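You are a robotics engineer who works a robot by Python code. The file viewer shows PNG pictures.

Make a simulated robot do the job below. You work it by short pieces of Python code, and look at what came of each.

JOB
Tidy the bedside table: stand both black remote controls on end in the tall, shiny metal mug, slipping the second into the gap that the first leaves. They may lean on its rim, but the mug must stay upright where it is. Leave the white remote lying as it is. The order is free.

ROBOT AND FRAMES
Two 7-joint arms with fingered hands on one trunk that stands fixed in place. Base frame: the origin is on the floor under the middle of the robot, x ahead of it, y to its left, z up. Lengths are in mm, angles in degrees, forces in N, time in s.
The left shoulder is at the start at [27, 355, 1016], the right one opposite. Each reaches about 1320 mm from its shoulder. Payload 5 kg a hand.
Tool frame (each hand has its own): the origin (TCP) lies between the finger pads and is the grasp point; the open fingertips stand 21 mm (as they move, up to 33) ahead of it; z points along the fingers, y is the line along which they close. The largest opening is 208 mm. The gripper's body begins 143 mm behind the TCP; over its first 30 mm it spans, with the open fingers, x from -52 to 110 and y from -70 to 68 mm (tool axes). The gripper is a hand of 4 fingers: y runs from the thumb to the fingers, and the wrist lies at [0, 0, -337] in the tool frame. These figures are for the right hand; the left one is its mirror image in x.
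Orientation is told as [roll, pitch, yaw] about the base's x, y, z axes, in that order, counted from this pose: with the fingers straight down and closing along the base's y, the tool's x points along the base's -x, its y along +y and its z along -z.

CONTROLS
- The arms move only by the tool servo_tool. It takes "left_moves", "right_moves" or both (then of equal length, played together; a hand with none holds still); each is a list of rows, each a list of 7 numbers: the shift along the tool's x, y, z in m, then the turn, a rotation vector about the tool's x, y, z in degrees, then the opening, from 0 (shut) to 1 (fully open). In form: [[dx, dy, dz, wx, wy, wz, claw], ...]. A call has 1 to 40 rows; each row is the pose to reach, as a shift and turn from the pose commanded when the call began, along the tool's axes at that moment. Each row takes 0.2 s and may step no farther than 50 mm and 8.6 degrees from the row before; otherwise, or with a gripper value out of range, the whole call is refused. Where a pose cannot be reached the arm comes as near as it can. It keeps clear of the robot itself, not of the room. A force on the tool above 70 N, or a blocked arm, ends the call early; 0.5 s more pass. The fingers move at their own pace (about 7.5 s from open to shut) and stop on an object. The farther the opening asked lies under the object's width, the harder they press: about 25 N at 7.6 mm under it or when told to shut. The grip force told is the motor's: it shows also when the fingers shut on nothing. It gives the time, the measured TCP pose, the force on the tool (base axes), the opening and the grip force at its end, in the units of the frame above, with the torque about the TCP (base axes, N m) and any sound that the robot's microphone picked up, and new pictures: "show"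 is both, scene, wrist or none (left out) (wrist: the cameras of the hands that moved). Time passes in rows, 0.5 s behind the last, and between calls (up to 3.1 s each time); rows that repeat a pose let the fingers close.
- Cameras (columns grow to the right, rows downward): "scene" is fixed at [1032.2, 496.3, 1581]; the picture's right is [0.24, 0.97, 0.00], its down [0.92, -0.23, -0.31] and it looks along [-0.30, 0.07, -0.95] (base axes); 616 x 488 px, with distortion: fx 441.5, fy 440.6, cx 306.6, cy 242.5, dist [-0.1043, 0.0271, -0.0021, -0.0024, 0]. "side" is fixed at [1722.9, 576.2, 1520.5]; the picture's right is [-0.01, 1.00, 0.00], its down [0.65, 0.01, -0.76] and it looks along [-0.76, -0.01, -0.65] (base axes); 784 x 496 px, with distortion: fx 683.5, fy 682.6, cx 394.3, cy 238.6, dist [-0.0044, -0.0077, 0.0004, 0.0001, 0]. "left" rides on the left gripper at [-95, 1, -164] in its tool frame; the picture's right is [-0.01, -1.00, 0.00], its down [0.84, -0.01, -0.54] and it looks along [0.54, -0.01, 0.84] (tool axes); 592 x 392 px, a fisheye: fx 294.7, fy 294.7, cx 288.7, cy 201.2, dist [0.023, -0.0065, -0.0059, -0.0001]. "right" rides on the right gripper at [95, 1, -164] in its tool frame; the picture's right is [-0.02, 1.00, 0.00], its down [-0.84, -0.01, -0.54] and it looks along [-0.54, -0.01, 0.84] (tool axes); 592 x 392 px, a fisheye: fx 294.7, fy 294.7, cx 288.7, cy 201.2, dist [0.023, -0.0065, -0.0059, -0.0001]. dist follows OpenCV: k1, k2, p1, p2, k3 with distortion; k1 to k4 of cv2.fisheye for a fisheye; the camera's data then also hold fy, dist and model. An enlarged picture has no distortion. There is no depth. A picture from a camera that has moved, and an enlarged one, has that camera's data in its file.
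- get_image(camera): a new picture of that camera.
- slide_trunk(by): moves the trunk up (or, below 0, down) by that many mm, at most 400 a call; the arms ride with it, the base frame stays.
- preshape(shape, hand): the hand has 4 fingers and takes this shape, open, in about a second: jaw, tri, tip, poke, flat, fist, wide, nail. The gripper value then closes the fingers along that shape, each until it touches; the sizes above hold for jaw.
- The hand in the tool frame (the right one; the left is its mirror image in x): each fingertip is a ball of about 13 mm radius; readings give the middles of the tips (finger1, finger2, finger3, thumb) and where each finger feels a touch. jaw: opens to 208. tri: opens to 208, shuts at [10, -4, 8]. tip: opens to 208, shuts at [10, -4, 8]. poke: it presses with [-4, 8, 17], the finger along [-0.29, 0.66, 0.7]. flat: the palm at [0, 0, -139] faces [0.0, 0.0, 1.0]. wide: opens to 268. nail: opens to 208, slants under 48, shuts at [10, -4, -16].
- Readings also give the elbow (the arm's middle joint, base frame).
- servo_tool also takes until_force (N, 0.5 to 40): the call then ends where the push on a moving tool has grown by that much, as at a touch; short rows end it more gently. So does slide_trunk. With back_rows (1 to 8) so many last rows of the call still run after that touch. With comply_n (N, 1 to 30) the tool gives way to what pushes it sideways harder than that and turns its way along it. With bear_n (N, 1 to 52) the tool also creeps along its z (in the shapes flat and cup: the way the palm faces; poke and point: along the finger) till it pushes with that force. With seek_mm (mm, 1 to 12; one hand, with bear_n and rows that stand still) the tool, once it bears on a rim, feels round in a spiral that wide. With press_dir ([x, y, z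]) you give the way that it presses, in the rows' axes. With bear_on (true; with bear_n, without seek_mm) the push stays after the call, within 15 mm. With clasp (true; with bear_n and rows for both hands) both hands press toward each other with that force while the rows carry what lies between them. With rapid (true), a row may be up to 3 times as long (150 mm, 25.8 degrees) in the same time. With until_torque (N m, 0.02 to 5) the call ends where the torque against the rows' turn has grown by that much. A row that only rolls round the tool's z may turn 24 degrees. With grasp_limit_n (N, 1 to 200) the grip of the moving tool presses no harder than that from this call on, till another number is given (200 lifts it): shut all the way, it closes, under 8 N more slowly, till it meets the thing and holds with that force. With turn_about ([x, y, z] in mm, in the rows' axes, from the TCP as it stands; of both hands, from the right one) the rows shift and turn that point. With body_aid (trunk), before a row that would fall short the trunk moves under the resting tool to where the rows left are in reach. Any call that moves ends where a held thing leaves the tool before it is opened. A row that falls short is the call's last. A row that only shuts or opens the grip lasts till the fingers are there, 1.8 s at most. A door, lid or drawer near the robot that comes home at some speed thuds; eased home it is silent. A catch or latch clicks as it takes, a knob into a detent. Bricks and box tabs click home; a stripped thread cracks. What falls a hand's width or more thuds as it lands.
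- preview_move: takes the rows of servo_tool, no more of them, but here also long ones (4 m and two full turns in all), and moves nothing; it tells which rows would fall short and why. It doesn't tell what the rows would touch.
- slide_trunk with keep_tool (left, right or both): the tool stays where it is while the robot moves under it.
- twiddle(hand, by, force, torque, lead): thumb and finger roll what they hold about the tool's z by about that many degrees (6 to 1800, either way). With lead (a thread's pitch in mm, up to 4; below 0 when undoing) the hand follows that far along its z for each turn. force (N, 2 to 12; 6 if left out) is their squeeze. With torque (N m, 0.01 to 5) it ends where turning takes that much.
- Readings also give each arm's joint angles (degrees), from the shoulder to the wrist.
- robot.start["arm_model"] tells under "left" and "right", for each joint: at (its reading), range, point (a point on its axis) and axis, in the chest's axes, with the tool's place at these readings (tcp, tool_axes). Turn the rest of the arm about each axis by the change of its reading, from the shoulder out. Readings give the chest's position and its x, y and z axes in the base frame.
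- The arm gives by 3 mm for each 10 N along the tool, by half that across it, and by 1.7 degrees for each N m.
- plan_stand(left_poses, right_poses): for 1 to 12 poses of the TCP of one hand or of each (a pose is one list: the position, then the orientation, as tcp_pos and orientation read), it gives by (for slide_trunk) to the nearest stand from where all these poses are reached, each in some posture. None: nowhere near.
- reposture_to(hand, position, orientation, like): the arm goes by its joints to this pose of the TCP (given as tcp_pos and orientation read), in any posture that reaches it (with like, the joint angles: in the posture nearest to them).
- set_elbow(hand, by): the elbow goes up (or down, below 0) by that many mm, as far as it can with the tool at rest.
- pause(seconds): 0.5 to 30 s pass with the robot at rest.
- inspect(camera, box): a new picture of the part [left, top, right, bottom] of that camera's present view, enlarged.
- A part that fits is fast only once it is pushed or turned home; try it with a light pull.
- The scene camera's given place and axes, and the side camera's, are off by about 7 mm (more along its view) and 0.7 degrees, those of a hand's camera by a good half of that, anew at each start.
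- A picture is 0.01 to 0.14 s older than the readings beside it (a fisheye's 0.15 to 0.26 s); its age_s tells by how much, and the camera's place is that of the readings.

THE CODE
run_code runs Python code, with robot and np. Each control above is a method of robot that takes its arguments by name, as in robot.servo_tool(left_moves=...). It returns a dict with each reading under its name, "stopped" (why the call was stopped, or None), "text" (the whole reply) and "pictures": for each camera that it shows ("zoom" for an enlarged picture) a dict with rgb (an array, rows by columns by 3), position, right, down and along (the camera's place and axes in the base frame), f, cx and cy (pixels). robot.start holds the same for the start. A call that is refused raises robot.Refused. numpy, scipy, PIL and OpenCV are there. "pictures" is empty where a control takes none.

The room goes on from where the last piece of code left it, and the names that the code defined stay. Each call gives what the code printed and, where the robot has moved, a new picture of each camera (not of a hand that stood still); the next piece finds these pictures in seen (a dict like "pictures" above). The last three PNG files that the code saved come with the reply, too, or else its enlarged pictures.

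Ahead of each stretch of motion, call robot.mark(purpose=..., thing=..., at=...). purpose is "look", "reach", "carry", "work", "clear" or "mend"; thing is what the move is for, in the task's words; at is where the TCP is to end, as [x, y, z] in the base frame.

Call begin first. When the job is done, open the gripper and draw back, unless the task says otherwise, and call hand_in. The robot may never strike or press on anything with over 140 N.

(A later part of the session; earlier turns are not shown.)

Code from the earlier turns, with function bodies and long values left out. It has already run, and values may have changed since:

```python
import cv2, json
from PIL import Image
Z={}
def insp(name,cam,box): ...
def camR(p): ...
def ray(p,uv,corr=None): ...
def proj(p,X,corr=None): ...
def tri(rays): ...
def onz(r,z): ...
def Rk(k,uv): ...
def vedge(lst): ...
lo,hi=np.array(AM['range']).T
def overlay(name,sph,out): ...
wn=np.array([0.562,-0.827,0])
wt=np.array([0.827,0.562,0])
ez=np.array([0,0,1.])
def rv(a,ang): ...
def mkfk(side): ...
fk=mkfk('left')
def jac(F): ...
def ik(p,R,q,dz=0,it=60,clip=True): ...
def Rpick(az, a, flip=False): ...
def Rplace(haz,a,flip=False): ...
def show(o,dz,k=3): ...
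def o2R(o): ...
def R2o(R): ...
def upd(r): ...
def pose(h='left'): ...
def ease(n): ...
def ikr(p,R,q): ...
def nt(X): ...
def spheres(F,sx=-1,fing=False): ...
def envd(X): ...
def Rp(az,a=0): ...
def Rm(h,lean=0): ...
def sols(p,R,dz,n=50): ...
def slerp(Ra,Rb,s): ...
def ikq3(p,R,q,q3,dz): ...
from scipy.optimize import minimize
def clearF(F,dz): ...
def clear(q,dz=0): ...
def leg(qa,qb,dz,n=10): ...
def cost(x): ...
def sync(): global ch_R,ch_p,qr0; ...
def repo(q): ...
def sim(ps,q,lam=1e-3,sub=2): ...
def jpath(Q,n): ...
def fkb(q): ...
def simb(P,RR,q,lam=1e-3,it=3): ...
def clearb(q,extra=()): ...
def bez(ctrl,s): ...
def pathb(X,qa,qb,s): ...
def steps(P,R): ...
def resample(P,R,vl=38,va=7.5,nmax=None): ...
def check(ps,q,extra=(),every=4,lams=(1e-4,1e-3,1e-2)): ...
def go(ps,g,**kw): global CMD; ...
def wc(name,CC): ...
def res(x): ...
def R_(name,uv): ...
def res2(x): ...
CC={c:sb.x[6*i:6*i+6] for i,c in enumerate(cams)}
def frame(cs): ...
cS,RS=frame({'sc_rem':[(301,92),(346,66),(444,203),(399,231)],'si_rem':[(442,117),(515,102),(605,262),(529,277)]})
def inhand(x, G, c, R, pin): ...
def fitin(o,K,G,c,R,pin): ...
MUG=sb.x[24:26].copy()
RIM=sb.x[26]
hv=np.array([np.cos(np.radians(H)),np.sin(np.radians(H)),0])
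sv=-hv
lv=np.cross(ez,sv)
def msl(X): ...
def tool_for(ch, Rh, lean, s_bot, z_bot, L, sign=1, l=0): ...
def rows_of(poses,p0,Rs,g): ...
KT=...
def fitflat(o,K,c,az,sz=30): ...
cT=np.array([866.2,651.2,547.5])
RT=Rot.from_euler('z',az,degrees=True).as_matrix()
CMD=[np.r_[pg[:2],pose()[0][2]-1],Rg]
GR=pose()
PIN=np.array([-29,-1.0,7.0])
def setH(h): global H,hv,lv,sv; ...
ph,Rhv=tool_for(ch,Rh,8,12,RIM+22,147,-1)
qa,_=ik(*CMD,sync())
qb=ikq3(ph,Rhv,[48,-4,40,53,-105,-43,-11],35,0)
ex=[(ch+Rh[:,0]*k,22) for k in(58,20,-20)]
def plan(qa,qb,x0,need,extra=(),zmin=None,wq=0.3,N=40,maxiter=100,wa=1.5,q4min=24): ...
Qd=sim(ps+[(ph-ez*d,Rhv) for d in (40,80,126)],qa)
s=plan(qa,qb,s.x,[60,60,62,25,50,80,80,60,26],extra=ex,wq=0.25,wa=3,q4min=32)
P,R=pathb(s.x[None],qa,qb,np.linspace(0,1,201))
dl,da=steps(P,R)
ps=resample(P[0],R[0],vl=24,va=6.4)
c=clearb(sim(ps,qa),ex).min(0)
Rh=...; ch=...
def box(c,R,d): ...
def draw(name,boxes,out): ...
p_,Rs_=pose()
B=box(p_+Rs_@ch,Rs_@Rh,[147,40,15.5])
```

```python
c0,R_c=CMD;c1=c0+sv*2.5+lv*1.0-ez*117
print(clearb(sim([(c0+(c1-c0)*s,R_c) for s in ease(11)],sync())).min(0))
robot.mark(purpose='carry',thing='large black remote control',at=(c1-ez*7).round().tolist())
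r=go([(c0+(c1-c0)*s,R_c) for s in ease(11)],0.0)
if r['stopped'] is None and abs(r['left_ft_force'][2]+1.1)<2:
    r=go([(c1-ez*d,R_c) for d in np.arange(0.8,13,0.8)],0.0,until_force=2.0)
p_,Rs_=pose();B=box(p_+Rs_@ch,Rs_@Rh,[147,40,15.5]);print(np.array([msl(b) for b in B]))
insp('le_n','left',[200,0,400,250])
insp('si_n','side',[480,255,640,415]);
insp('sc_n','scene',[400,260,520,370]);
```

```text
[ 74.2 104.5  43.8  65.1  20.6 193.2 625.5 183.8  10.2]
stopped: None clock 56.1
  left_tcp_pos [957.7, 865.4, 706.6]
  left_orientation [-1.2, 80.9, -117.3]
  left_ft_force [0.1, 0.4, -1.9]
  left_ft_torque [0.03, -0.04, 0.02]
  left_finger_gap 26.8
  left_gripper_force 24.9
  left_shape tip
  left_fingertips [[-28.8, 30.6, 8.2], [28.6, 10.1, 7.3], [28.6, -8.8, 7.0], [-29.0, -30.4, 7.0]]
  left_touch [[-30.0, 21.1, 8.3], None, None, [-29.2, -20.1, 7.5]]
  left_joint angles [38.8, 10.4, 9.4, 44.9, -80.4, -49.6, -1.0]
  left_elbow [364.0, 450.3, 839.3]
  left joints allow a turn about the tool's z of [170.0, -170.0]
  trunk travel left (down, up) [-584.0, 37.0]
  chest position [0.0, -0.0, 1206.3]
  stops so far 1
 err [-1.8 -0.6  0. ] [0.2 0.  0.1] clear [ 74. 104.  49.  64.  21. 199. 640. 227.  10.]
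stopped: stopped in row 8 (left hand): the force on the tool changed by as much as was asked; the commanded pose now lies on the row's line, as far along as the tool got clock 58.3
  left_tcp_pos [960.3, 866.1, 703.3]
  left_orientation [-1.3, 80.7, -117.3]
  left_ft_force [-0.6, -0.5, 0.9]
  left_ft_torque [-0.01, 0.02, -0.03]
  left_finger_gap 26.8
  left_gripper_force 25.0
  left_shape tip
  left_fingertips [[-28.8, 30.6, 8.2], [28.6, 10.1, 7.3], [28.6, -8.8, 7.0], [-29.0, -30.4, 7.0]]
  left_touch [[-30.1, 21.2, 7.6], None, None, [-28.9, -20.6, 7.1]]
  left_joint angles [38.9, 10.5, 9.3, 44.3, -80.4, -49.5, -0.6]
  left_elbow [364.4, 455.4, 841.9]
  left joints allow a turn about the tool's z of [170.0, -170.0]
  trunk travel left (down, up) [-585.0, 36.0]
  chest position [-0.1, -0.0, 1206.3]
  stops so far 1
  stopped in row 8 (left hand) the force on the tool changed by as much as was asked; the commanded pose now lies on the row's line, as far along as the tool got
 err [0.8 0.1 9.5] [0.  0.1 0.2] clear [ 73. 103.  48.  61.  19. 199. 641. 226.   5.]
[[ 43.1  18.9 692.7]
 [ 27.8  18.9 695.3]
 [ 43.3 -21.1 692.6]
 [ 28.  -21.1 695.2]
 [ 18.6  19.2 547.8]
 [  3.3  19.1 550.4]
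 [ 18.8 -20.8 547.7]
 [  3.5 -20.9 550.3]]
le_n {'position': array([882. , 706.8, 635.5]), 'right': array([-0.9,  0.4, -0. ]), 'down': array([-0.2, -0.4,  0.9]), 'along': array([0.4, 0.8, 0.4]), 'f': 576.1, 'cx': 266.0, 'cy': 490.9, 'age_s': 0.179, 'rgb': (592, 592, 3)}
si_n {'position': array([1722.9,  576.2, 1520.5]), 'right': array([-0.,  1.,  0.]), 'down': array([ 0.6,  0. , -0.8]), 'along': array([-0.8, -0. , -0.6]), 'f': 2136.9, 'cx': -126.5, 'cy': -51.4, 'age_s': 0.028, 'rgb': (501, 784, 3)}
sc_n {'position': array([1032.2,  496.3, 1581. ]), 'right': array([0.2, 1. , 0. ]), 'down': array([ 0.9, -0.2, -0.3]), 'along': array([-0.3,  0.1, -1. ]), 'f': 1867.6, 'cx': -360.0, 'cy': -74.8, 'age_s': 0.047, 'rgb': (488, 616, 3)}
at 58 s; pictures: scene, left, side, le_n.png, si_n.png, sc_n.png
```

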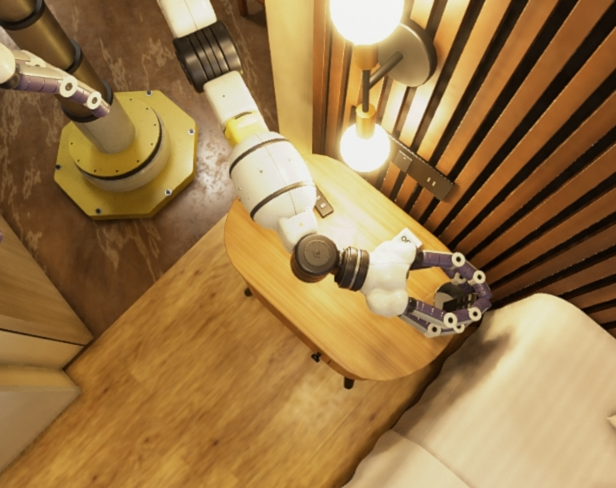

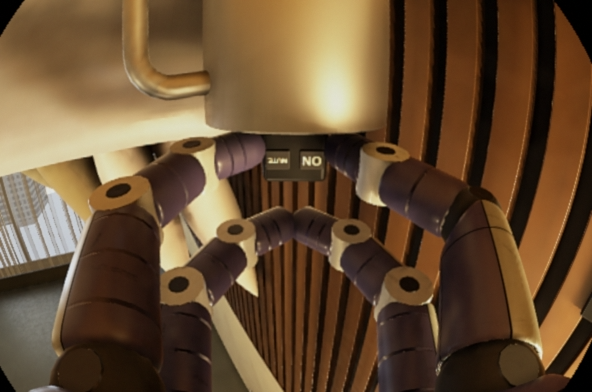

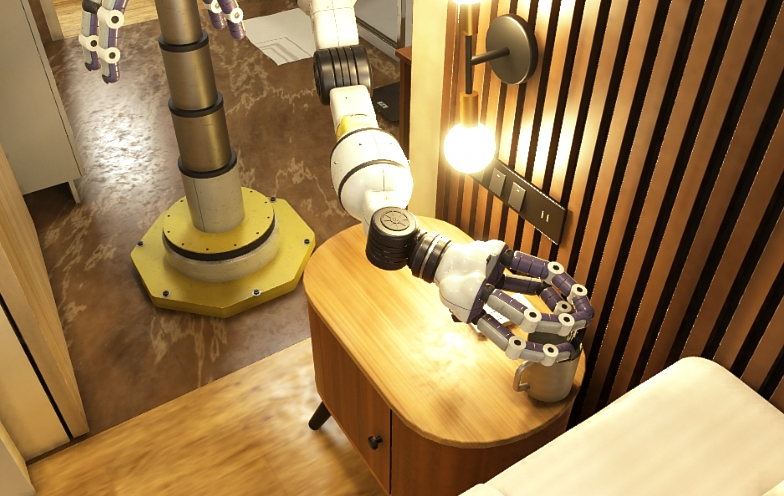

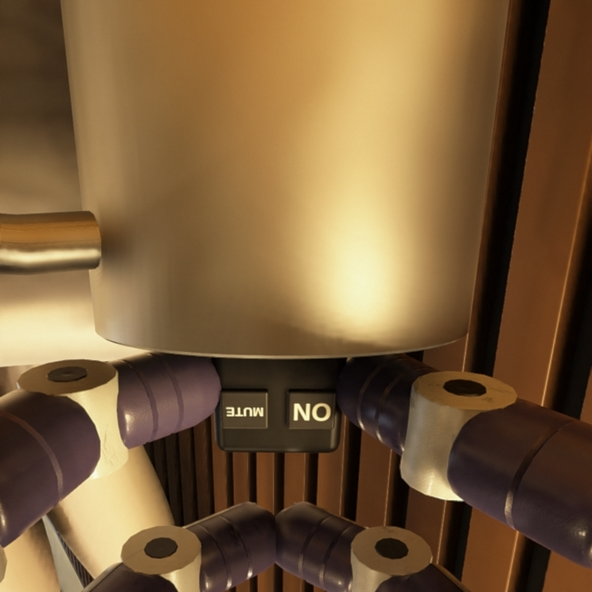

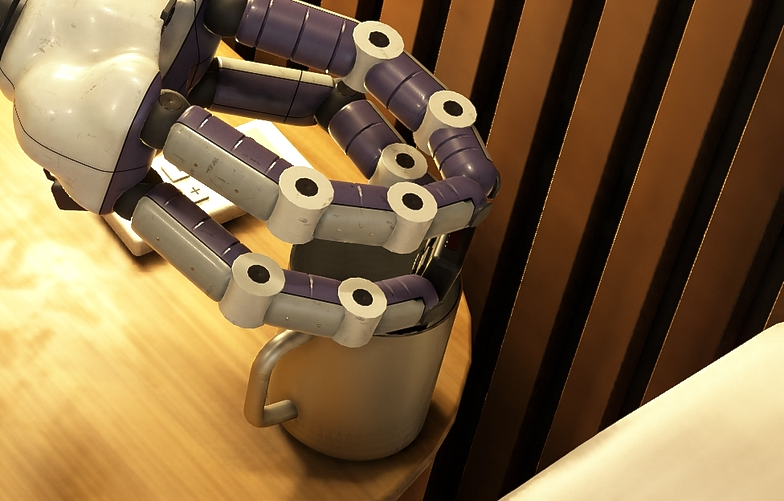

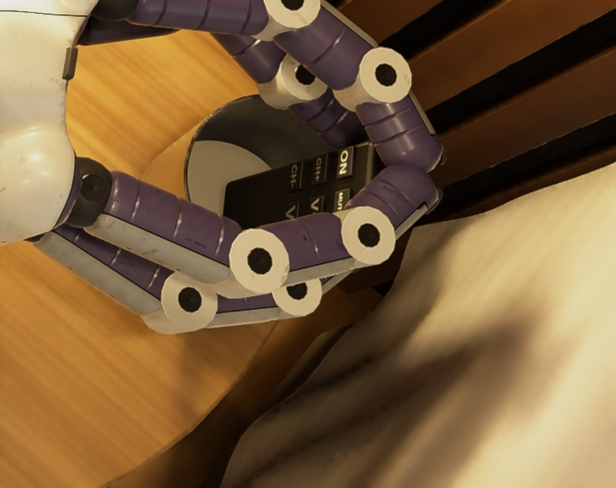

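```python
robot.mark(purpose='clear',thing='large black remote control',at=(CMD[0]+hv*45+ez*30).round().tolist())
r=go([tuple(CMD)],0.26)
insp('le_o','left',[200,0,400,250])
insp('si_o','side',[480,255,640,415]);
insp('sc_o','scene',[400,260,520,370]);
```

```text
stopped: None clock 59.5
  left_tcp_pos [960.4, 866.2, 703.2]
  left_orientation [-1.3, 80.7, -117.3]
  left_ft_force [0.1, 0.0, 1.1]
  left_mean force [-0.33, -0.27, -0.08]
  left_ft_torque [0.02, -0.01, -0.03]
  left_finger_gap 55.2
  left_gripper_force 0.0
  left_shape tip
  left_fingertips [[-28.8, 39.4, 7.7], [28.8, 40.6, 7.7], [28.8, -38.6, 8.4], [-29.4, -40.3, 8.1]]
  left_joint angles [38.9, 10.5, 9.3, 44.2, -80.5, -49.5, -0.6]
  left_elbow [364.4, 455.4, 841.9]
  left joints allow a turn about the tool's z of [170.0, -170.0]
  trunk travel left (down, up) [-585.0, 36.0]
  chest position [-0.1, -0.0, 1206.3]
  stops so far 1
 err [ 0.1  0.1 -0.1] [0. 0. 0.] clear [ 73. 103.  49.  60.  19. 199. 641. 226.   4.]
le_o {'position': array([882. , 706.9, 635.4]), 'right': array([-0.9,  0.4, -0. ]), 'down': array([-0.2, -0.4,  0.9]), 'along': array([0.4, 0.8, 0.4]), 'f': 576.1, 'cx': 266.0, 'cy': 490.9, 'age_s': 0.195, 'rgb': (592, 592, 3)}
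si_o {'position': array([1722.9,  576.2, 1520.5]), 'right': array([-0.,  1.,  0.]), 'down': array([ 0.6,  0. , -0.8]), 'along': array([-0.8, -0. , -0.6]), 'f': 2136.9, 'cx': -126.5, 'cy': -51.4, 'age_s': 0.044, 'rgb': (501, 784, 3)}
sc_o {'position': array([1032.2,  496.3, 1581. ]), 'right': array([0.2, 1. , 0. ]), 'down': array([ 0.9, -0.2, -0.3]), 'along': array([-0.3,  0.1, -1. ]), 'f': 1867.6, 'cx': -360.0, 'cy': -74.8, 'age_s': 0.03, 'rgb': (488, 616, 3)}
at 60 s; pictures: scene, left, side, le_o.png, si_o.png, sc_o.png
```

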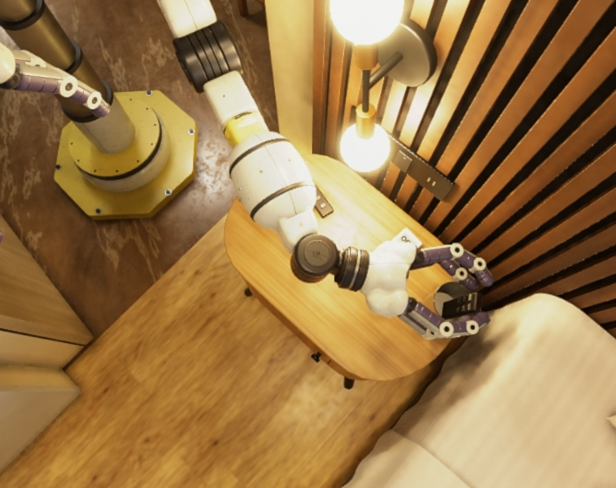

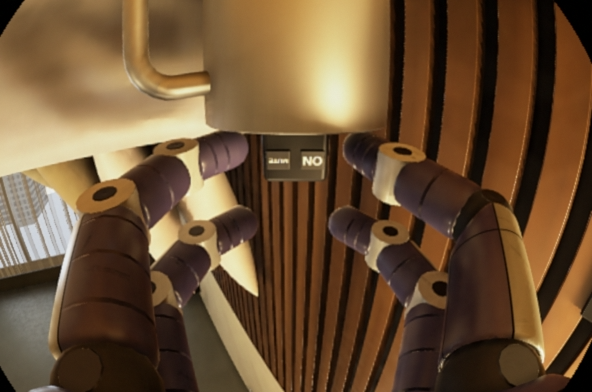

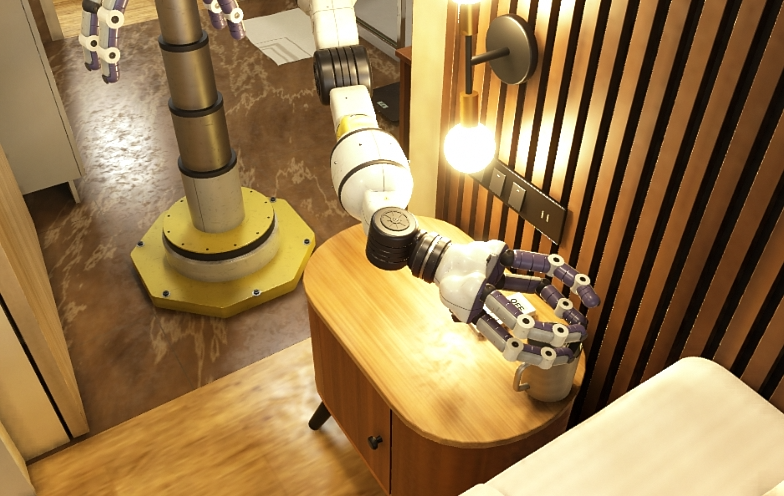

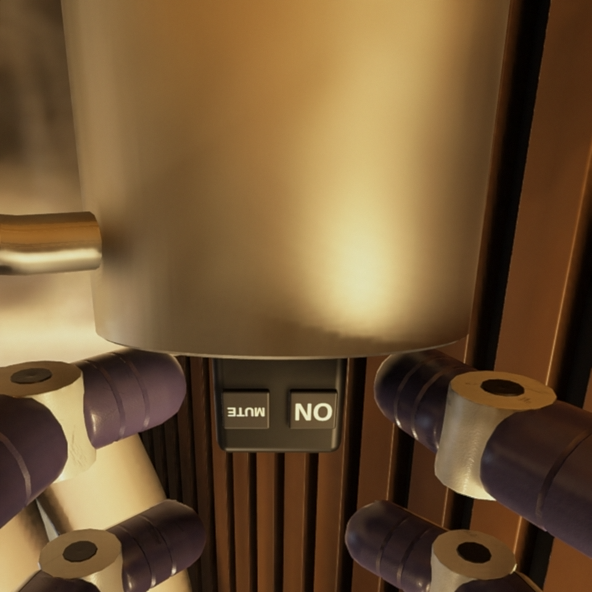

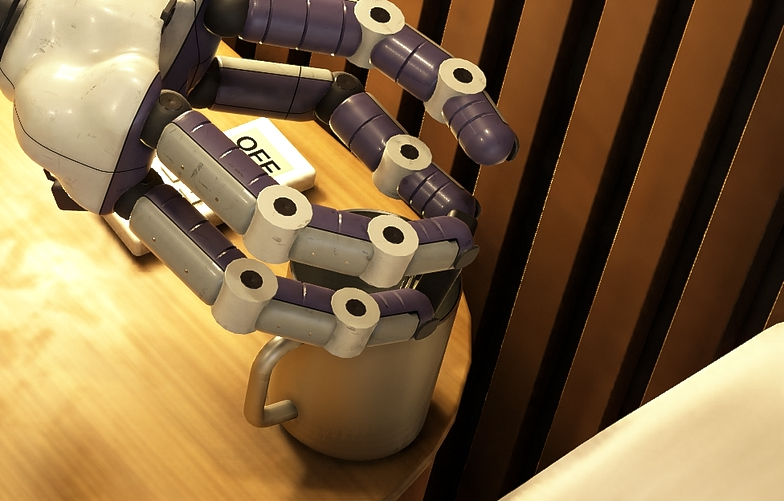

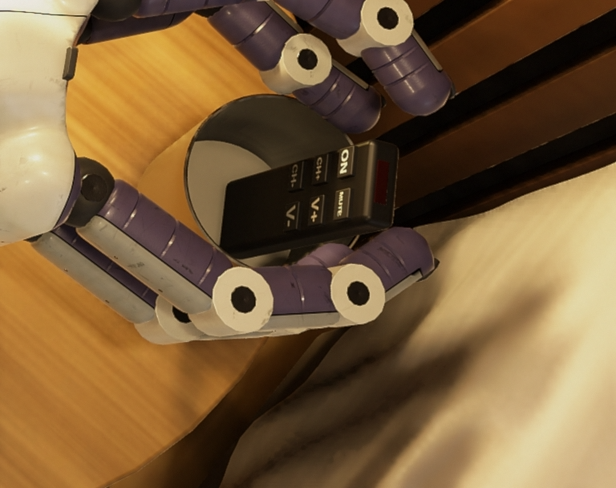

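```python
print('bulb',tri([R_('sc_pil',(418,381)),R_('si_wall',(367,185))]))
print('lamp T',tri([R_('sc_pil',(423,232)),R_('si_wall',(367,77))]))
for a,b in (((455,184),(567,209)),((443,202),(558,245)),((431,182),(545,216)),((410,52),(512,49))): print(nt(tri([R_('scene',a),R_('side',b)])[0]))
def Rk(k,uv): return R_(k,uv)
x,e=vedge([('side',(447,5)),('side',(436,210)),('sc_pil',(291,10)),('sc_pil',(286,395)),('le_pil',(255,95)),('le_pil',(175,283)),('ri_pil',(590,557))]);print(nt(np.r_[x,0]),e)
np.set_printoptions(precision=0)
azS=19.1;RgS=Rpick(azS,-0.5);pn=cS-RS[:,0]*44.6;pn[2]=556;pgS=pn-RgS@np.array([-29,0,7.]);print(pgS,nt(pgS))
for up in (0,30):
    for q3 in (45,50,55,60,65):
        q=ikq3(pgS+ez*up,RgS,[28,-18,52,108,-33,-108,51],q3,0);print(up,q,fk(q)[2][3],clearb(q[None])[0])
for a in (30,45):
    R=Rpick(azS,a);p=pn-R@np.array([29,0,7.])
    for q3 in (20,35):
        q=ikq3(p,R,[-10,0,25,120,5,-60,80],q3,0);print('J2',a,q,fk(q)[2][3],clearb(q[None])[0])
```

```text
bulb (array([644.4, 708.2, 838.1]), [np.float64(0.38086339012136655), np.float64(0.38086339012156867)])
lamp T (array([ 630.3,  695.5, 1002.5]), [np.float64(1.197290504392634), np.float64(1.1972905043927193)])
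[-325.1 1100.4  759.6]
[-319.6 1102.3  676.9]
[-319.2 1056.9  716.9]
[-318.5  918.1 1004. ]
[-368.2  670.9    0. ] [-7.8 -7.4 -0.6  1.3 11.   9.4 -9.2]
[532. 604. 563.] [-201.  779.  563.]
0 [  23.  -13.   45.  106.  -28. -112.   58.] [241. 265. 755.] [  5.  75.  30. -12. 448. 132. 545. 206. 328.]
0 [  27.  -16.   50.  106.  -33. -110.   53.] [266. 239. 774.] [  5.  75.  29. -12. 448. 124. 512. 189. 328.]
0 [  31.  -19.   55.  106.  -38. -107.   48.] [289. 216. 795.] [  5.  75.  27. -12. 448. 120. 483. 173. 328.]
0 [  35.  -22.   60.  106.  -42. -104.   45.] [311. 198. 817.] [  5.  75.  26. -12. 448. 117. 458. 158. 328.]
0 [  39.  -24.   65.  106.  -46. -101.   41.] [332. 183. 840.] [  5.  75.  25. -12. 448. 117. 437. 144. 328.]
30 [  25.  -13.   45.  108.  -30. -115.   56.] [255. 264. 762.] [  5.  75.  29.  18. 454. 134. 537. 189. 336.]
30 [  29.  -17.   50.  108.  -35. -112.   51.] [279. 237. 782.] [  5.  75.  28.  18. 454. 127. 503. 172. 336.]
30 [  33.  -20.   55.  108.  -40. -109.   47.] [303. 214. 805.] [  5.  75.  27.  18. 454. 122. 474. 155. 336.]
30 [  37.  -22.   60.  108.  -44. -106.   43.] [324. 195. 829.] [  5.  75.  26.  18. 454. 120. 449. 140. 336.]
30 [  41.  -24.   65.  108.  -48. -103.   40.] [345. 180. 853.] [  5.  75.  25.  18. 454. 119. 428. 125. 336.]
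J2 30 [ -7.  10.  20. 119.  10. -85.  95.] [ -8. 453. 705.] [ 10.   9.  48. -12. 453. 180. 717. 270. 332.]
J2 30 [  3. -10.  35. 119.  -1. -87.  71.] [ 75. 289. 703.] [ 10.  80.  48. -12. 453.  90. 648. 268. 332.]
J2 45 [-17.   6.  20. 122.   8. -63.  95.] [-96. 422. 713.] [  6.   4.  92. -13. 463. 171. 715. 319. 342.]
J2 45 [ -7. -14.  35. 122.   8. -66.  69.] [-11. 256. 706.] [  6.  65.  92. -13. 463.  41. 663. 314. 342.]
at 60 s; pictures: none, as the robot has not moved
```

```python
def plan(qa,qb,x0,need,extra=(),zmin=None,wq=0.3,N=40,maxiter=120,wa=1.5,q4min=24):
    s=np.linspace(0,1,N+1);ca=clearb(qa[None],extra)[0];cb_=clearb(qb[None],extra)[0];ss=s[2::2,None]
    nd=np.tile(np.array(need,float),(len(ss),1))
    for j in (0,2,3,4,8): nd[:,j]=np.minimum(nd[:,j],np.minimum(ca[j]+150*ss[:,0],cb_[j]+150*(1-ss[:,0])))
    def cb(X):
        P,R=pathb(X,qa,qb,s);Q=simb(P[:,1:],R[:,1:],qa,it=2);B=len(X)
        dl,da=steps(P,R);c=clearb(Q[:,1::2].reshape(-1,7),extra).reshape(B,-1,9)
        J=dl.sum(1)+wa*da.sum(1)+0.1*(np.maximum(0,nd-c)**2).sum((1,2))+wq*((Q[:,-1]-qb)**2).sum(1)
        J+=0.5*(np.maximum(0,lo+np.array([8,7,8,q4min,10,3,10])-Q)**2+np.maximum(0,Q-hi+8)**2).sum((1,2))+0.1*(np.diff(Q,axis=1)**2).sum((1,2))
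        if zmin:J+=0.1*(np.maximum(0,zmin-P[...,2])**2).sum(1)
        return J
    def fg(x):
        X=np.vstack([x,x+0.01*np.eye(len(x))]);J=cb(X);return J[0],(J[1:]-J[0])/0.01
    return minimize(fg,np.array(x0,float).ravel(),jac=True,method='L-BFGS-B',options=dict(maxiter=maxiter))
RIM0=RIM
c0,R_c=CMD;c1=c0+hv*55+ez*28
q_now=sync();qa,_=ik(c1,R_c,q_now);qb=ikq3(pgS+ez*31,RgS,[28,-18,52,108,-33,-108,51],50,0)
s=plan(qa,qb,[qa+(qb-qa)*k for k in(.25,.5,.75)],[50,60,58,35,50,122,80,60,40],zmin=594,wq=0.25,wa=2)
P,R=pathb(s.x[None],qa,qb,np.linspace(0,1,201));dl,da=steps(P,R);print(s.fun,dl.sum(),da.sum())
PA=np.vstack([np.linspace(c0,c1,20)[:-1],P[0]]);RA=np.concatenate([np.tile(R_c,(19,1,1)),R[0]])
ps=resample(PA,RA,vl=28,va=7);check(ps,q_now,every=2,lams=(1e-3,))
print(robot.preview_move(left_moves=rows_of(ps,*CMD,0.25))['text'])
```

```text
1001.0879951718744 503.12729045976 164.00395529638436
0 [957. 859. 707.] [ 38.  10.  10.  46. -80. -50.  -2.] [ 79. 106.  55.  66.  27. 197. 633. 228.  11.]
2 [939. 822. 728.] [ 34.   7.  11.  57. -78. -52.  -9.] [ 99. 118.  87.  87.  68. 187. 603. 209.  32.]
4 [918. 800. 734.] [ 38.   5.   7.  46. -89. -65.   8.] [113. 126. 120.  73.  89. 186. 567. 204.  40.]
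6 [872. 772. 721.] [ 39.   3.   7.  42. -93. -75.  16.] [115. 137. 101.  54. 130. 180. 534. 198.  41.]
8 [825. 745. 709.] [ 37.   1.   7.  44. -95. -82.  22.] [113. 147.  86.  42. 177. 174. 509. 205.  67.]
10 [779. 716. 702.] [ 34.  -1.   7.  48. -96. -88.  28.] [114. 156.  89.  36. 227. 166. 486. 209. 110.]
12 [735. 683. 696.] [ 31.  -4.   7.  52. -97. -93.  36.] [119. 167.  83.  37. 279. 158. 463. 211. 160.]
14 [691. 650. 688.] [ 28.  -7.   8.  59. -96. -98.  44.] [126. 180.  61.  42. 333. 148. 441. 208. 212.]
16 [651. 624. 678.] [  26.  -10.   11.   66.  -94. -101.   51.] [132. 190.  60.  34. 379. 138. 424. 191. 258.]
18 [622. 609. 667.] [  26.  -13.   15.   73.  -88. -103.   54.] [123. 193.  59.  35. 408. 129. 421. 161. 288.]
20 [602. 602. 655.] [  27.  -16.   20.   80.  -82. -104.   55.] [107. 177.  51.  36. 423. 122. 433. 128. 307.]
22 [587. 599. 643.] [  29.  -17.   26.   86.  -75. -105.   55.] [ 93. 163.  54.  31. 422. 120. 458. 100. 314.]
24 [575. 599. 630.] [  30.  -18.   33.   92.  -66. -107.   53.] [ 80. 150.  51.  26. 423. 121. 476.  86. 322.]
26 [562. 600. 617.] [  32.  -19.   41.   99.  -56. -108.   50.] [ 52. 122.  20.  24. 428. 122. 473.  97. 318.]
28 [544. 602. 602.] [  32.  -19.   50.  105.  -46. -109.   48.] [ 21.  91.  16.  21. 442. 123. 475. 131. 325.]
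30 [532. 604. 594.] [  32.  -19.   54.  108.  -40. -110.   47.] [  5.  75.  27.  19. 454. 123. 477. 156. 336.]
lam 0.001 end [  32.  -19.   54.  108.  -40. -110.   47.] min [  5.  75.  13.  19.  27. 120. 421.  86.  11.] maxstep 9.31608670916821
every row is in reach
left fingertips at the last pose, as now bent (base frame): [[545.0, 653.0, 584.0], [490.0, 635.0, 585.0], [515.0, 560.0, 585.0], [571.0, 578.0, 584.0]]
at 60 s; pictures: scene, side
```

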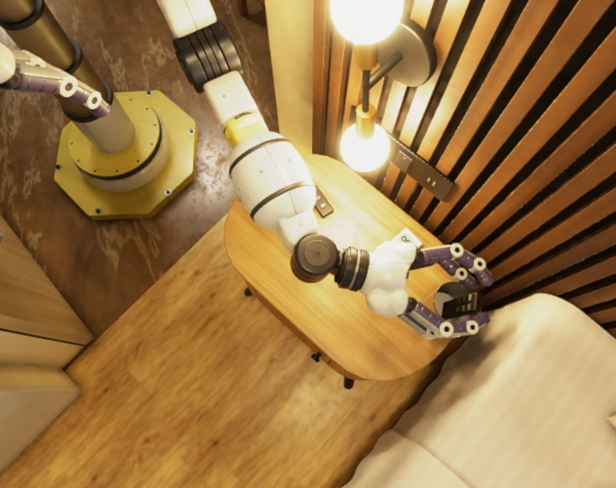

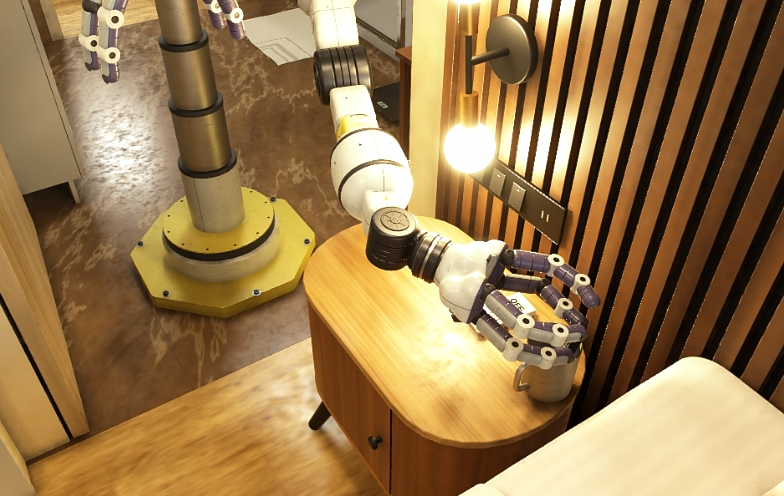

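```python
def envd(X):
    n=X@wn;t=X@wt
    slat=np.hypot(np.maximum(n+325,0),np.maximum(670-t,0)); cream=np.hypot(np.maximum(n+390,0),np.maximum(480-t,0))
    lamp=np.minimum(np.minimum(np.linalg.norm(X-[642,706,840],axis=1)-52,np.linalg.norm(X-[630,695,1170],axis=1)-56),np.linalg.norm(X-np.c_[np.full(len(X),634),np.full(len(X),699),np.clip(X[:,2],880,1130)],axis=1)-26)
    tab=np.sqrt(np.maximum(n-90,0)**2+np.maximum(np.abs(t-1010)-320,0)**2+np.maximum(X[:,2]-550,0)**2)
    bed=np.hypot(np.maximum(1340-t,0),np.maximum(X[:,2]-660,0))
    col=np.hypot(X[:,0],X[:,1])-120
    door=np.minimum(np.hypot(np.maximum(540+0.06*np.minimum(t,470)-n,0),np.maximum(t-475,0)),715-n)
    return np.array([slat,cream,lamp,tab,bed,col,door])
CAMX=[([-80,0,-195],22),([-102,0,-176],24)]
WT=np.array([1,.1,1,.4,.1,.1,.1,.1,.4])
def plan(qa,qb,x0,need,extra=(),zmin=None,wq=0.3,N=40,maxiter=150,wa=1.5,q4min=24):
    extra=list(extra)+CAMX
    s=np.linspace(0,1,N+1);ca=clearb(qa[None],extra)[0];cb_=clearb(qb[None],extra)[0];ss=s[1:,None]
    nd=np.tile(np.array(need,float),(len(ss),1))
    for j in (0,2,3,4,8): nd[:,j]=np.minimum(nd[:,j],np.minimum(ca[j]+120*ss[:,0],cb_[j]+120*(1-ss[:,0])))
    def cb(X):
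        P,R=pathb(X,qa,qb,s);Q=simb(P[:,1:],R[:,1:],qa,it=2);B=len(X)
        dl,da=steps(P,R);c=clearb(Q.reshape(-1,7),extra).reshape(B,-1,9)
        J=dl.sum(1)+wa*da.sum(1)+(WT*np.maximum(0,nd-c)**2).sum((1,2))+wq*((Q[:,-1]-qb)**2).sum(1)
        J+=0.5*(np.maximum(0,lo+np.array([8,7,8,q4min,10,3,10])-Q)**2+np.maximum(0,Q-hi+8)**2).sum((1,2))+0.1*(np.diff(Q,axis=1)**2).sum((1,2))
        if zmin:J+=0.3*(np.maximum(0,zmin-P[...,2])**2).sum(1)
        return J
    def fg(x):
        X=np.vstack([x,x+0.003*np.eye(len(x))]);J=cb(X);return J[0],(J[1:]-J[0])/0.003
    return minimize(fg,np.array(x0,float).ravel(),jac=True,method='L-BFGS-B',options=dict(maxiter=maxiter))
s=plan(qa,qb,s.x,[50,60,60,35,50,122,80,60,40],zmin=594,wq=0.25,wa=2)
P,R=pathb(s.x[None],qa,qb,np.linspace(0,1,201));dl,da=steps(P,R);print(s.fun,dl.sum(),da.sum())
PA=np.vstack([np.linspace(c0,c1,20)[:-1],P[0]]);RA=np.concatenate([np.tile(R_c,(19,1,1)),R[0]])
ps=resample(PA,RA,vl=26,va=6.3);check(ps,q_now,CAMX,every=2,lams=(1e-3,))
print(robot.preview_move(left_moves=rows_of(ps,*CMD,0.25))['text'])
```

```text
995.4480645577073 514.7820891226434 165.63716151453525
0 [957. 859. 707.] [ 38.  10.  10.  46. -80. -50.  -2.] [ 84. 106.  58.  61.  26. 197. 634. 228.  10.]
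2 [940. 825. 727.] [ 34.   7.  11.  56. -78. -52.  -9.] [103. 117.  89.  80.  64. 188. 605. 211.  30.]
4 [927. 809. 736.] [ 39.   5.   8.  47. -86. -63.   3.] [116. 126. 114.  78.  80. 187. 573. 197.  41.]
6 [894. 779. 728.] [ 44.   3.   7.  36. -92. -75.  16.] [126. 137. 106.  62. 112. 184. 537. 160.  42.]
8 [854. 751. 713.] [ 44.   1.   8.  33. -93. -84.  24.] [130. 146.  92.  47. 152. 180. 511. 146.  52.]
10 [812. 723. 700.] [ 43.  -1.   9.  34. -94. -90.  31.] [133. 153.  97.  37. 195. 175. 488. 150.  83.]
12 [770. 695. 690.] [ 41.  -3.  10.  37. -94. -96.  38.] [137. 162.  90.  35. 236. 168. 468. 165. 124.]
14 [728. 666. 682.] [  38.   -5.   11.   44.  -93. -100.   45.] [142. 170.  80.  43. 282. 160. 448. 185. 171.]
16 [687. 639. 677.] [  35.   -8.   13.   53.  -92. -104.   52.] [147. 178.  61.  37. 331. 151. 432. 175. 219.]
18 [650. 617. 672.] [  32.  -11.   15.   62.  -89. -106.   57.] [140. 187.  63.  36. 376. 142. 424. 158. 262.]
20 [617. 603. 666.] [  30.  -14.   19.   71.  -86. -107.   61.] [125. 190.  54.  41. 398. 134. 426. 135. 298.]
22 [589. 596. 657.] [  29.  -16.   23.   80.  -81. -108.   62.] [107. 172.  52.  40. 411. 126. 441. 111. 323.]
24 [566. 595. 646.] [  29.  -18.   28.   88.  -74. -109.   61.] [ 89. 154.  51.  36. 421. 120. 469.  93. 326.]
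26 [550. 597. 633.] [  30.  -18.   34.   95.  -65. -109.   59.] [ 73. 138.  50.  30. 428. 119. 477.  89. 322.]
28 [539. 600. 617.] [  31.  -19.   41.  101.  -56. -110.   55.] [ 43. 108.  29.  25. 435. 121. 477. 106. 322.]
30 [533. 603. 602.] [  31.  -19.   49.  106.  -44. -111.   51.] [ 19.  84.  27.  21. 444. 123. 482. 140. 327.]
32 [532. 604. 594.] [  31.  -18.   53.  108.  -38. -111.   48.] [ 10.  75.  23.  19. 450. 124. 485. 161. 333.]
lam 0.001 end [  31.  -18.   53.  108.  -38. -111.   48.] min [ 10.  75.  23.  19.  26. 119. 423.  88.  10.] maxstep 8.11446184092222
every row is in reach
left fingertips at the last pose, as now bent (base frame): [[545.0, 653.0, 584.0], [490.0, 635.0, 585.0], [515.0, 560.0, 585.0], [571.0, 578.0, 584.0]]
at 60 s; pictures: scene, side
```

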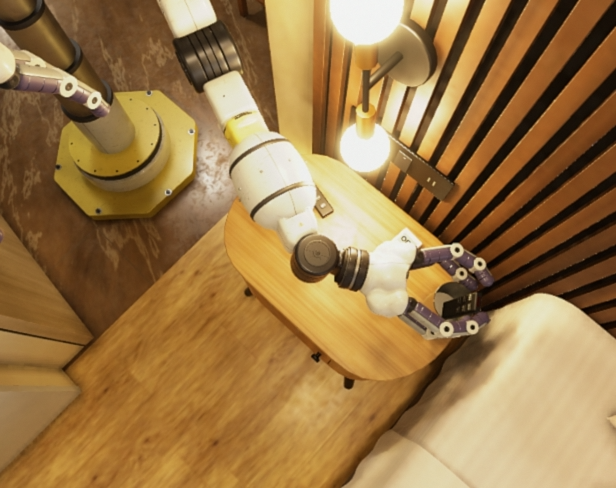

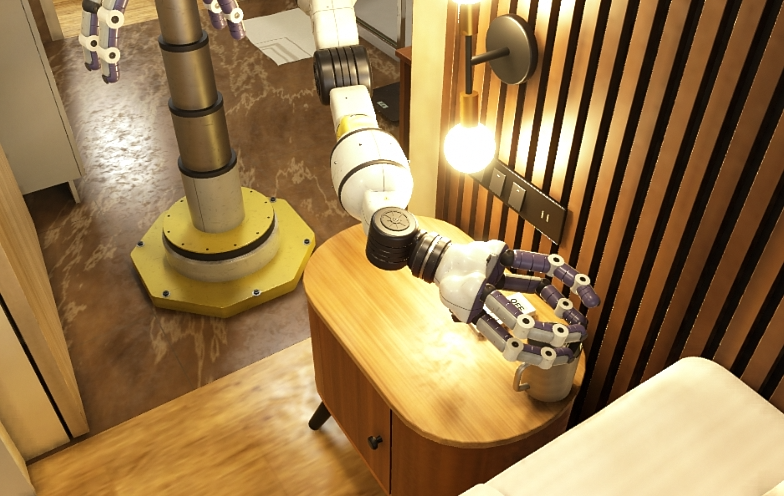

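```python
np.set_printoptions(precision=1)
robot.mark(purpose='reach',thing='small black remote control',at=pgS.round().tolist())
Qs=sim(ps,q_now)
r=go(ps[:27],[0.26]*8+[0.24]*19);print(sync()-Qs[26])
check(ps[27:],sync(),CAMX,every=1,lams=(1e-3,))
print(robot.preview_move(left_moves=rows_of(ps[27:]+[(pgS+ez*15,RgS),(pgS,RgS)],*CMD,0.24))['text'])
insp('si_p','side',[490,295,620,415]);
insp('sc_p','scene',[400,260,510,350]);
insp('si_q','side',[320,60,520,290]);
```

```text
stopped: None clock 65.4
  left_tcp_pos [549.7, 597.1, 631.8]
  left_orientation [28.3, 12.6, 19.4]
  left_ft_force [-0.2, -0.8, 0.7]
  left_ft_torque [0.07, 0.02, -0.04]
  left_finger_gap 48.8
  left_gripper_force 0.1
  left_shape tip
  left_fingertips [[-29.6, 38.2, 9.4], [29.2, 37.6, 6.9], [28.9, -36.5, 9.2], [-29.7, -38.2, 9.4]]
  left_joint angles [28.0, -16.5, 31.5, 95.8, -62.4, -111.3, 59.9]
  left_elbow [279.7, 227.4, 783.2]
  left joints allow a turn about the tool's z of [230.0, 0.0]
  trunk travel left (down, up) [-585.0, 36.0]
  chest position [0.0, -0.3, 1206.2]
  stops so far 1
 err [-0.5  0.4 -0.7] [-0.  -0.4 -0.4] clear [ 71. 136.  51.  29. 435. 123. 495. 100. 327.]
[-1.9  2.  -2.9  0.6  3.1 -2.   1. ]
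0 [544.2 598.3 625.1] [  28.7  -16.6   35.    98.3  -58.1 -112.    58.5] [ 57.2 122.2  37.9  27.7 431.1 124.5 493.4 104.  321.2]
1 [539.5 599.9 617.4] [  29.   -16.8   38.7  101.2  -53.1 -112.2   56.7] [ 42.9 107.9  29.1  25.1 434.6 124.9 493.7 115.2 321.5]
2 [535.9 601.5 609.6] [  29.2  -16.9   42.6  103.8  -47.7 -112.3   54.6] [ 30.2  95.2  25.2  22.8 438.7 125.5 494.8 130.6 323.3]
3 [533.3 602.9 601.9] [  29.3  -16.9   46.6  106.2  -42.  -112.3   52.5] [ 19.1  84.1  26.9  20.7 443.6 125.9 496.7 149.2 327. ]
4 [532.  603.8 596.7] [  29.3  -17.    49.3  107.7  -37.9 -112.2   51. ] [ 12.7  77.7  24.2  19.5 447.6 126.  498.3 163.1 330.6]
5 [531.5 604.2 594.3] [  29.3  -17.    50.7  108.4  -35.9 -112.1   50.3] [  9.8  74.8  22.8  19.  449.7 126.  499.1 170.3 332.8]
lam 0.001 end [  29.3  -17.    50.7  108.4  -35.9 -112.1   50.3] min [  9.8  74.8  22.8  19.  431.1 124.5 493.4 104.  321.2] maxstep 5.74741615267245
every row is in reach
left fingertips at the last pose, as now bent (base frame): [[545.0, 652.0, 552.0], [490.0, 633.0, 554.0], [515.0, 562.0, 553.0], [570.0, 580.0, 552.0]]
si_p {'position': array([1722.9,  576.2, 1520.5]), 'right': array([-0.,  1.,  0.]), 'down': array([ 0.6,  0. , -0.8]), 'along': array([-0.8, -0. , -0.6]), 'f': 2847.7, 'cx': -278.0, 'cy': -235.2, 'age_s': 0.038, 'rgb': (501, 784, 3)}
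sc_p {'position': array([1032.2,  496.3, 1581. ]), 'right': array([0.2, 1. , 0. ]), 'down': array([ 0.9, -0.2, -0.3]), 'along': array([-0.3,  0.1, -1. ]), 'f': 2295.2, 'cx': -483.1, 'cy': -91.9, 'age_s': 0.024, 'rgb': (488, 616, 3)}
si_q {'position': array([1722.9,  576.2, 1520.5]), 'right': array([-0.,  1.,  0.]), 'down': array([ 0.6,  0. , -0.8]), 'along': array([-0.8, -0. , -0.6]), 'f': 1486.5, 'cx': 336.0, 'cy': 389.2, 'age_s': 0.038, 'rgb': (501, 784, 3)}
at 65 s; pictures: scene, left, side, si_p.png, sc_p.png, si_q.png
```

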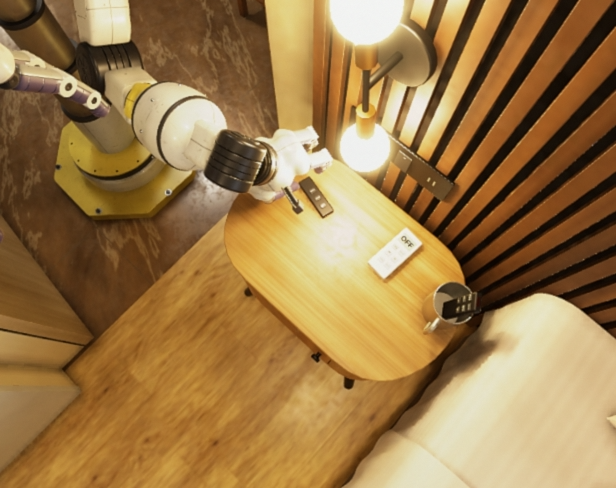

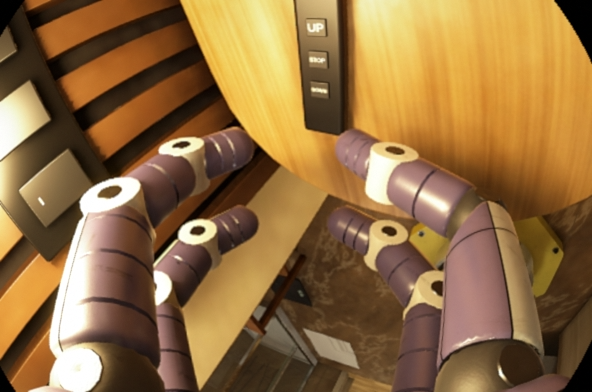

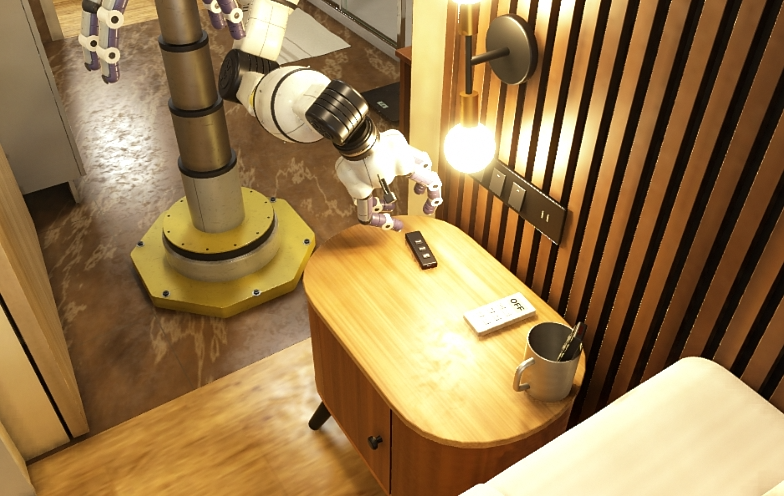

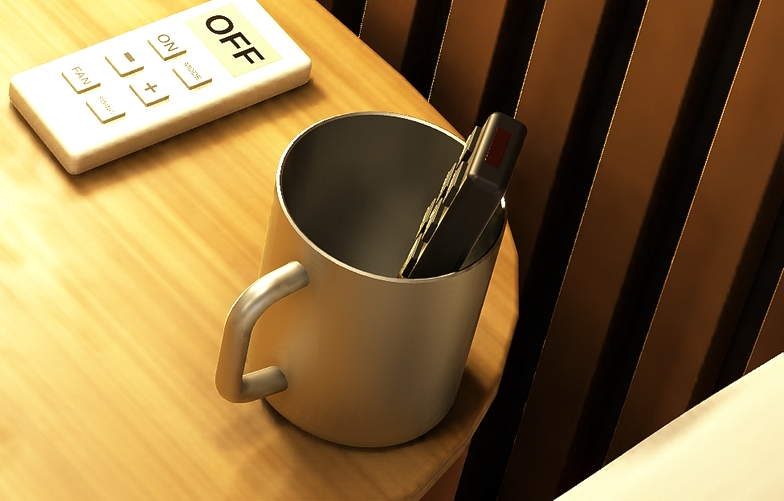

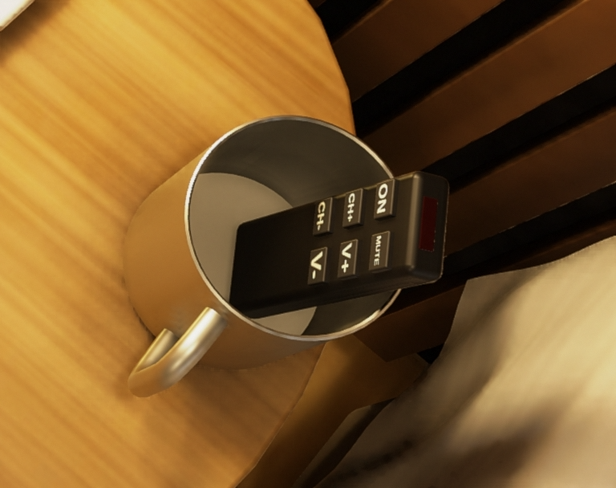

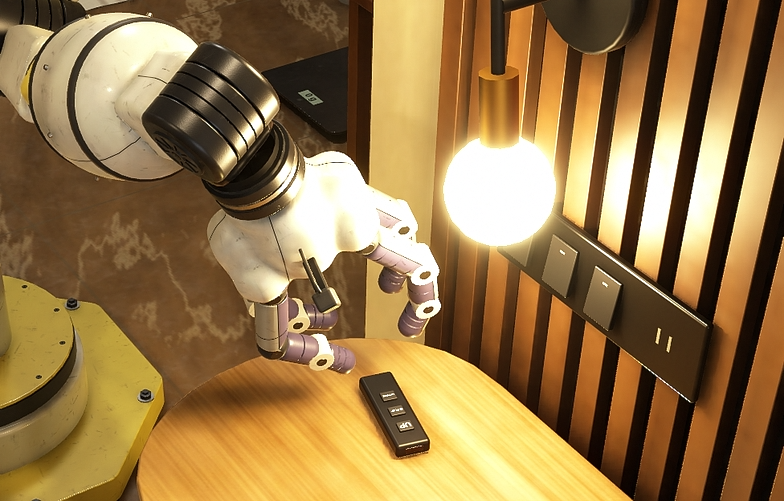

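```python
Z['le_q']=seen['left']
def onn(r,n): o,d=r;return o+d*(n-o@wn)/(d@wn)
print([nt(onn(R_('le_q',uv),-322)) for uv in [(48,260),(66,151),(88,186),(45,231),(20,192),(50,120)]])
print('slat end',[nt(onn(R_('le_q',uv),-330)) for uv in [(280,166),(235,205),(160,325)]])
print('rocker',nt(tri([R_('le_q',(20,122)),R_('si_q',(516,240))])[0]))
insp('le_r','left',[270,0,380,150]);
```

```text
[array([-322. ,  824.7,  757.9]), array([-322. ,  877.7,  694. ]), array([-322. ,  844.7,  694.9]), array([-322. ,  842.2,  744.5]), array([-322. ,  876.8,  741.5]), array([-322. ,  904.8,  692.2])]
slat end [array([-330.,  704.,  470.]), array([-330. ,  717.6,  570.6]), array([-330. ,  693.3,  729.8])]
rocker [-278.9  904.1  732.1]
le_r {'position': array([692.9, 566.3, 750.5]), 'right': array([ 0.2, -0.9, -0.5]), 'down': array([-0.6, -0.5,  0.6]), 'along': array([-0.8,  0.1, -0.6]), 'f': 897.1, 'cx': 159.2, 'cy': 749.3, 'age_s': 0.189, 'rgb': (592, 592, 3)}
at 65 s; pictures: le_r.png
```

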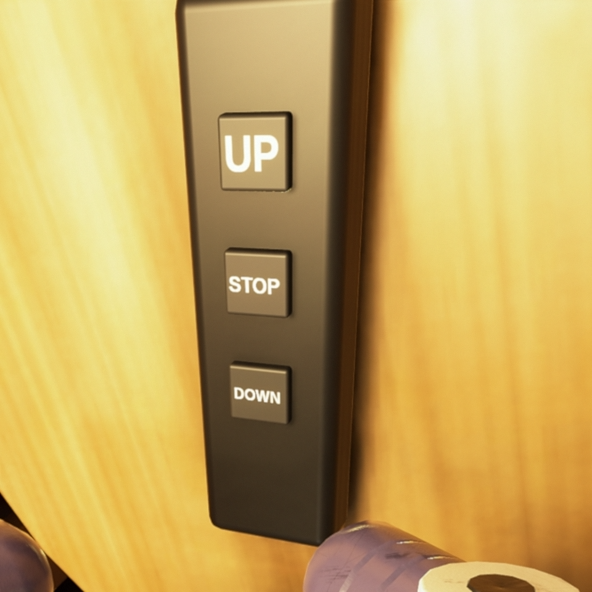

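```python
KS={'DOWN':np.array([-18.1,0,8.5]),'STOP':np.array([6,0,8.5]),'UP':np.array([30.1,0,8.5])}
x=fitflat({'le_r':dict(UP=(252,153),STOP=(254.5,284.5),DOWN=(257.5,395))},KS,cS,azS,1);print(cS)
print([RS.T@(onz(R_('le_r',uv),554.5)-cS) for uv in [(211,527),(320,545),(178,5),(334,5)]])
P2=np.array([CMD[0]]+[p for p,_ in ps[27:]]);R2=np.array([CMD[1]]+[R_o for _,R_o in ps[27:]])
ps2=resample(P2,R2,vl=12,va=4)
r=go(ps2,0.24)
insp('le_s','left',[200,0,400,250]);
insp('si_s','side',[320,60,520,290]);
```

```text
[600.3 628.7 547.5  19. ] 0.04943604744981772
[601.  628.2 547.4]
[array([-57.1,  16.1,   7.1]), array([-56.6, -15.1,   7.1]), array([52.9, 15.6,  7.1]), array([ 51.2, -15. ,   7.1])]
stopped: None clock 67.8
  left_tcp_pos [529.4, 607.3, 593.1]
  left_orientation [-0.2, 0.4, 18.8]
  left_ft_force [-0.3, 0.3, 0.4]
  left_ft_torque [-0.01, -0.01, 0.01]
  left_finger_gap 48.8
  left_gripper_force 0.1
  left_shape tip
  left_fingertips [[-29.6, 38.2, 9.4], [29.2, 37.6, 6.9], [28.9, -36.5, 9.2], [-29.7, -38.2, 9.4]]
  left_joint angles [29.3, -16.9, 51.1, 108.3, -35.6, -112.0, 49.7]
  left_elbow [286.2, 235.8, 786.5]
  left joints allow a turn about the tool's z of [220.0, 0.0]
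  trunk travel left (down, up) [-585.0, 36.0]
  chest position [-0.2, -0.1, 1206.3]
  stops so far 1
 err [-2.1  3.1 -1.2] [-0.2 -0.2 -0.3] clear [  7.  72.  29.  17. 454. 127. 501. 172. 336.]
le_s {'position': array([620.2, 639.6, 755.3]), 'right': array([ 0.3, -0.9,  0. ]), 'down': array([-0.8, -0.3,  0.5]), 'along': array([-0.5, -0.2, -0.8]), 'f': 576.1, 'cx': 266.0, 'cy': 490.9, 'age_s': 0.188, 'rgb': (592, 592, 3)}
si_s {'position': array([1722.9,  576.2, 1520.5]), 'right': array([-0.,  1.,  0.]), 'down': array([ 0.6,  0. , -0.8]), 'along': array([-0.8, -0. , -0.6]), 'f': 1486.5, 'cx': 336.0, 'cy': 389.2, 'age_s': 0.037, 'rgb': (501, 784, 3)}
at 68 s; pictures: scene, left, side, le_s.png, si_s.png
```

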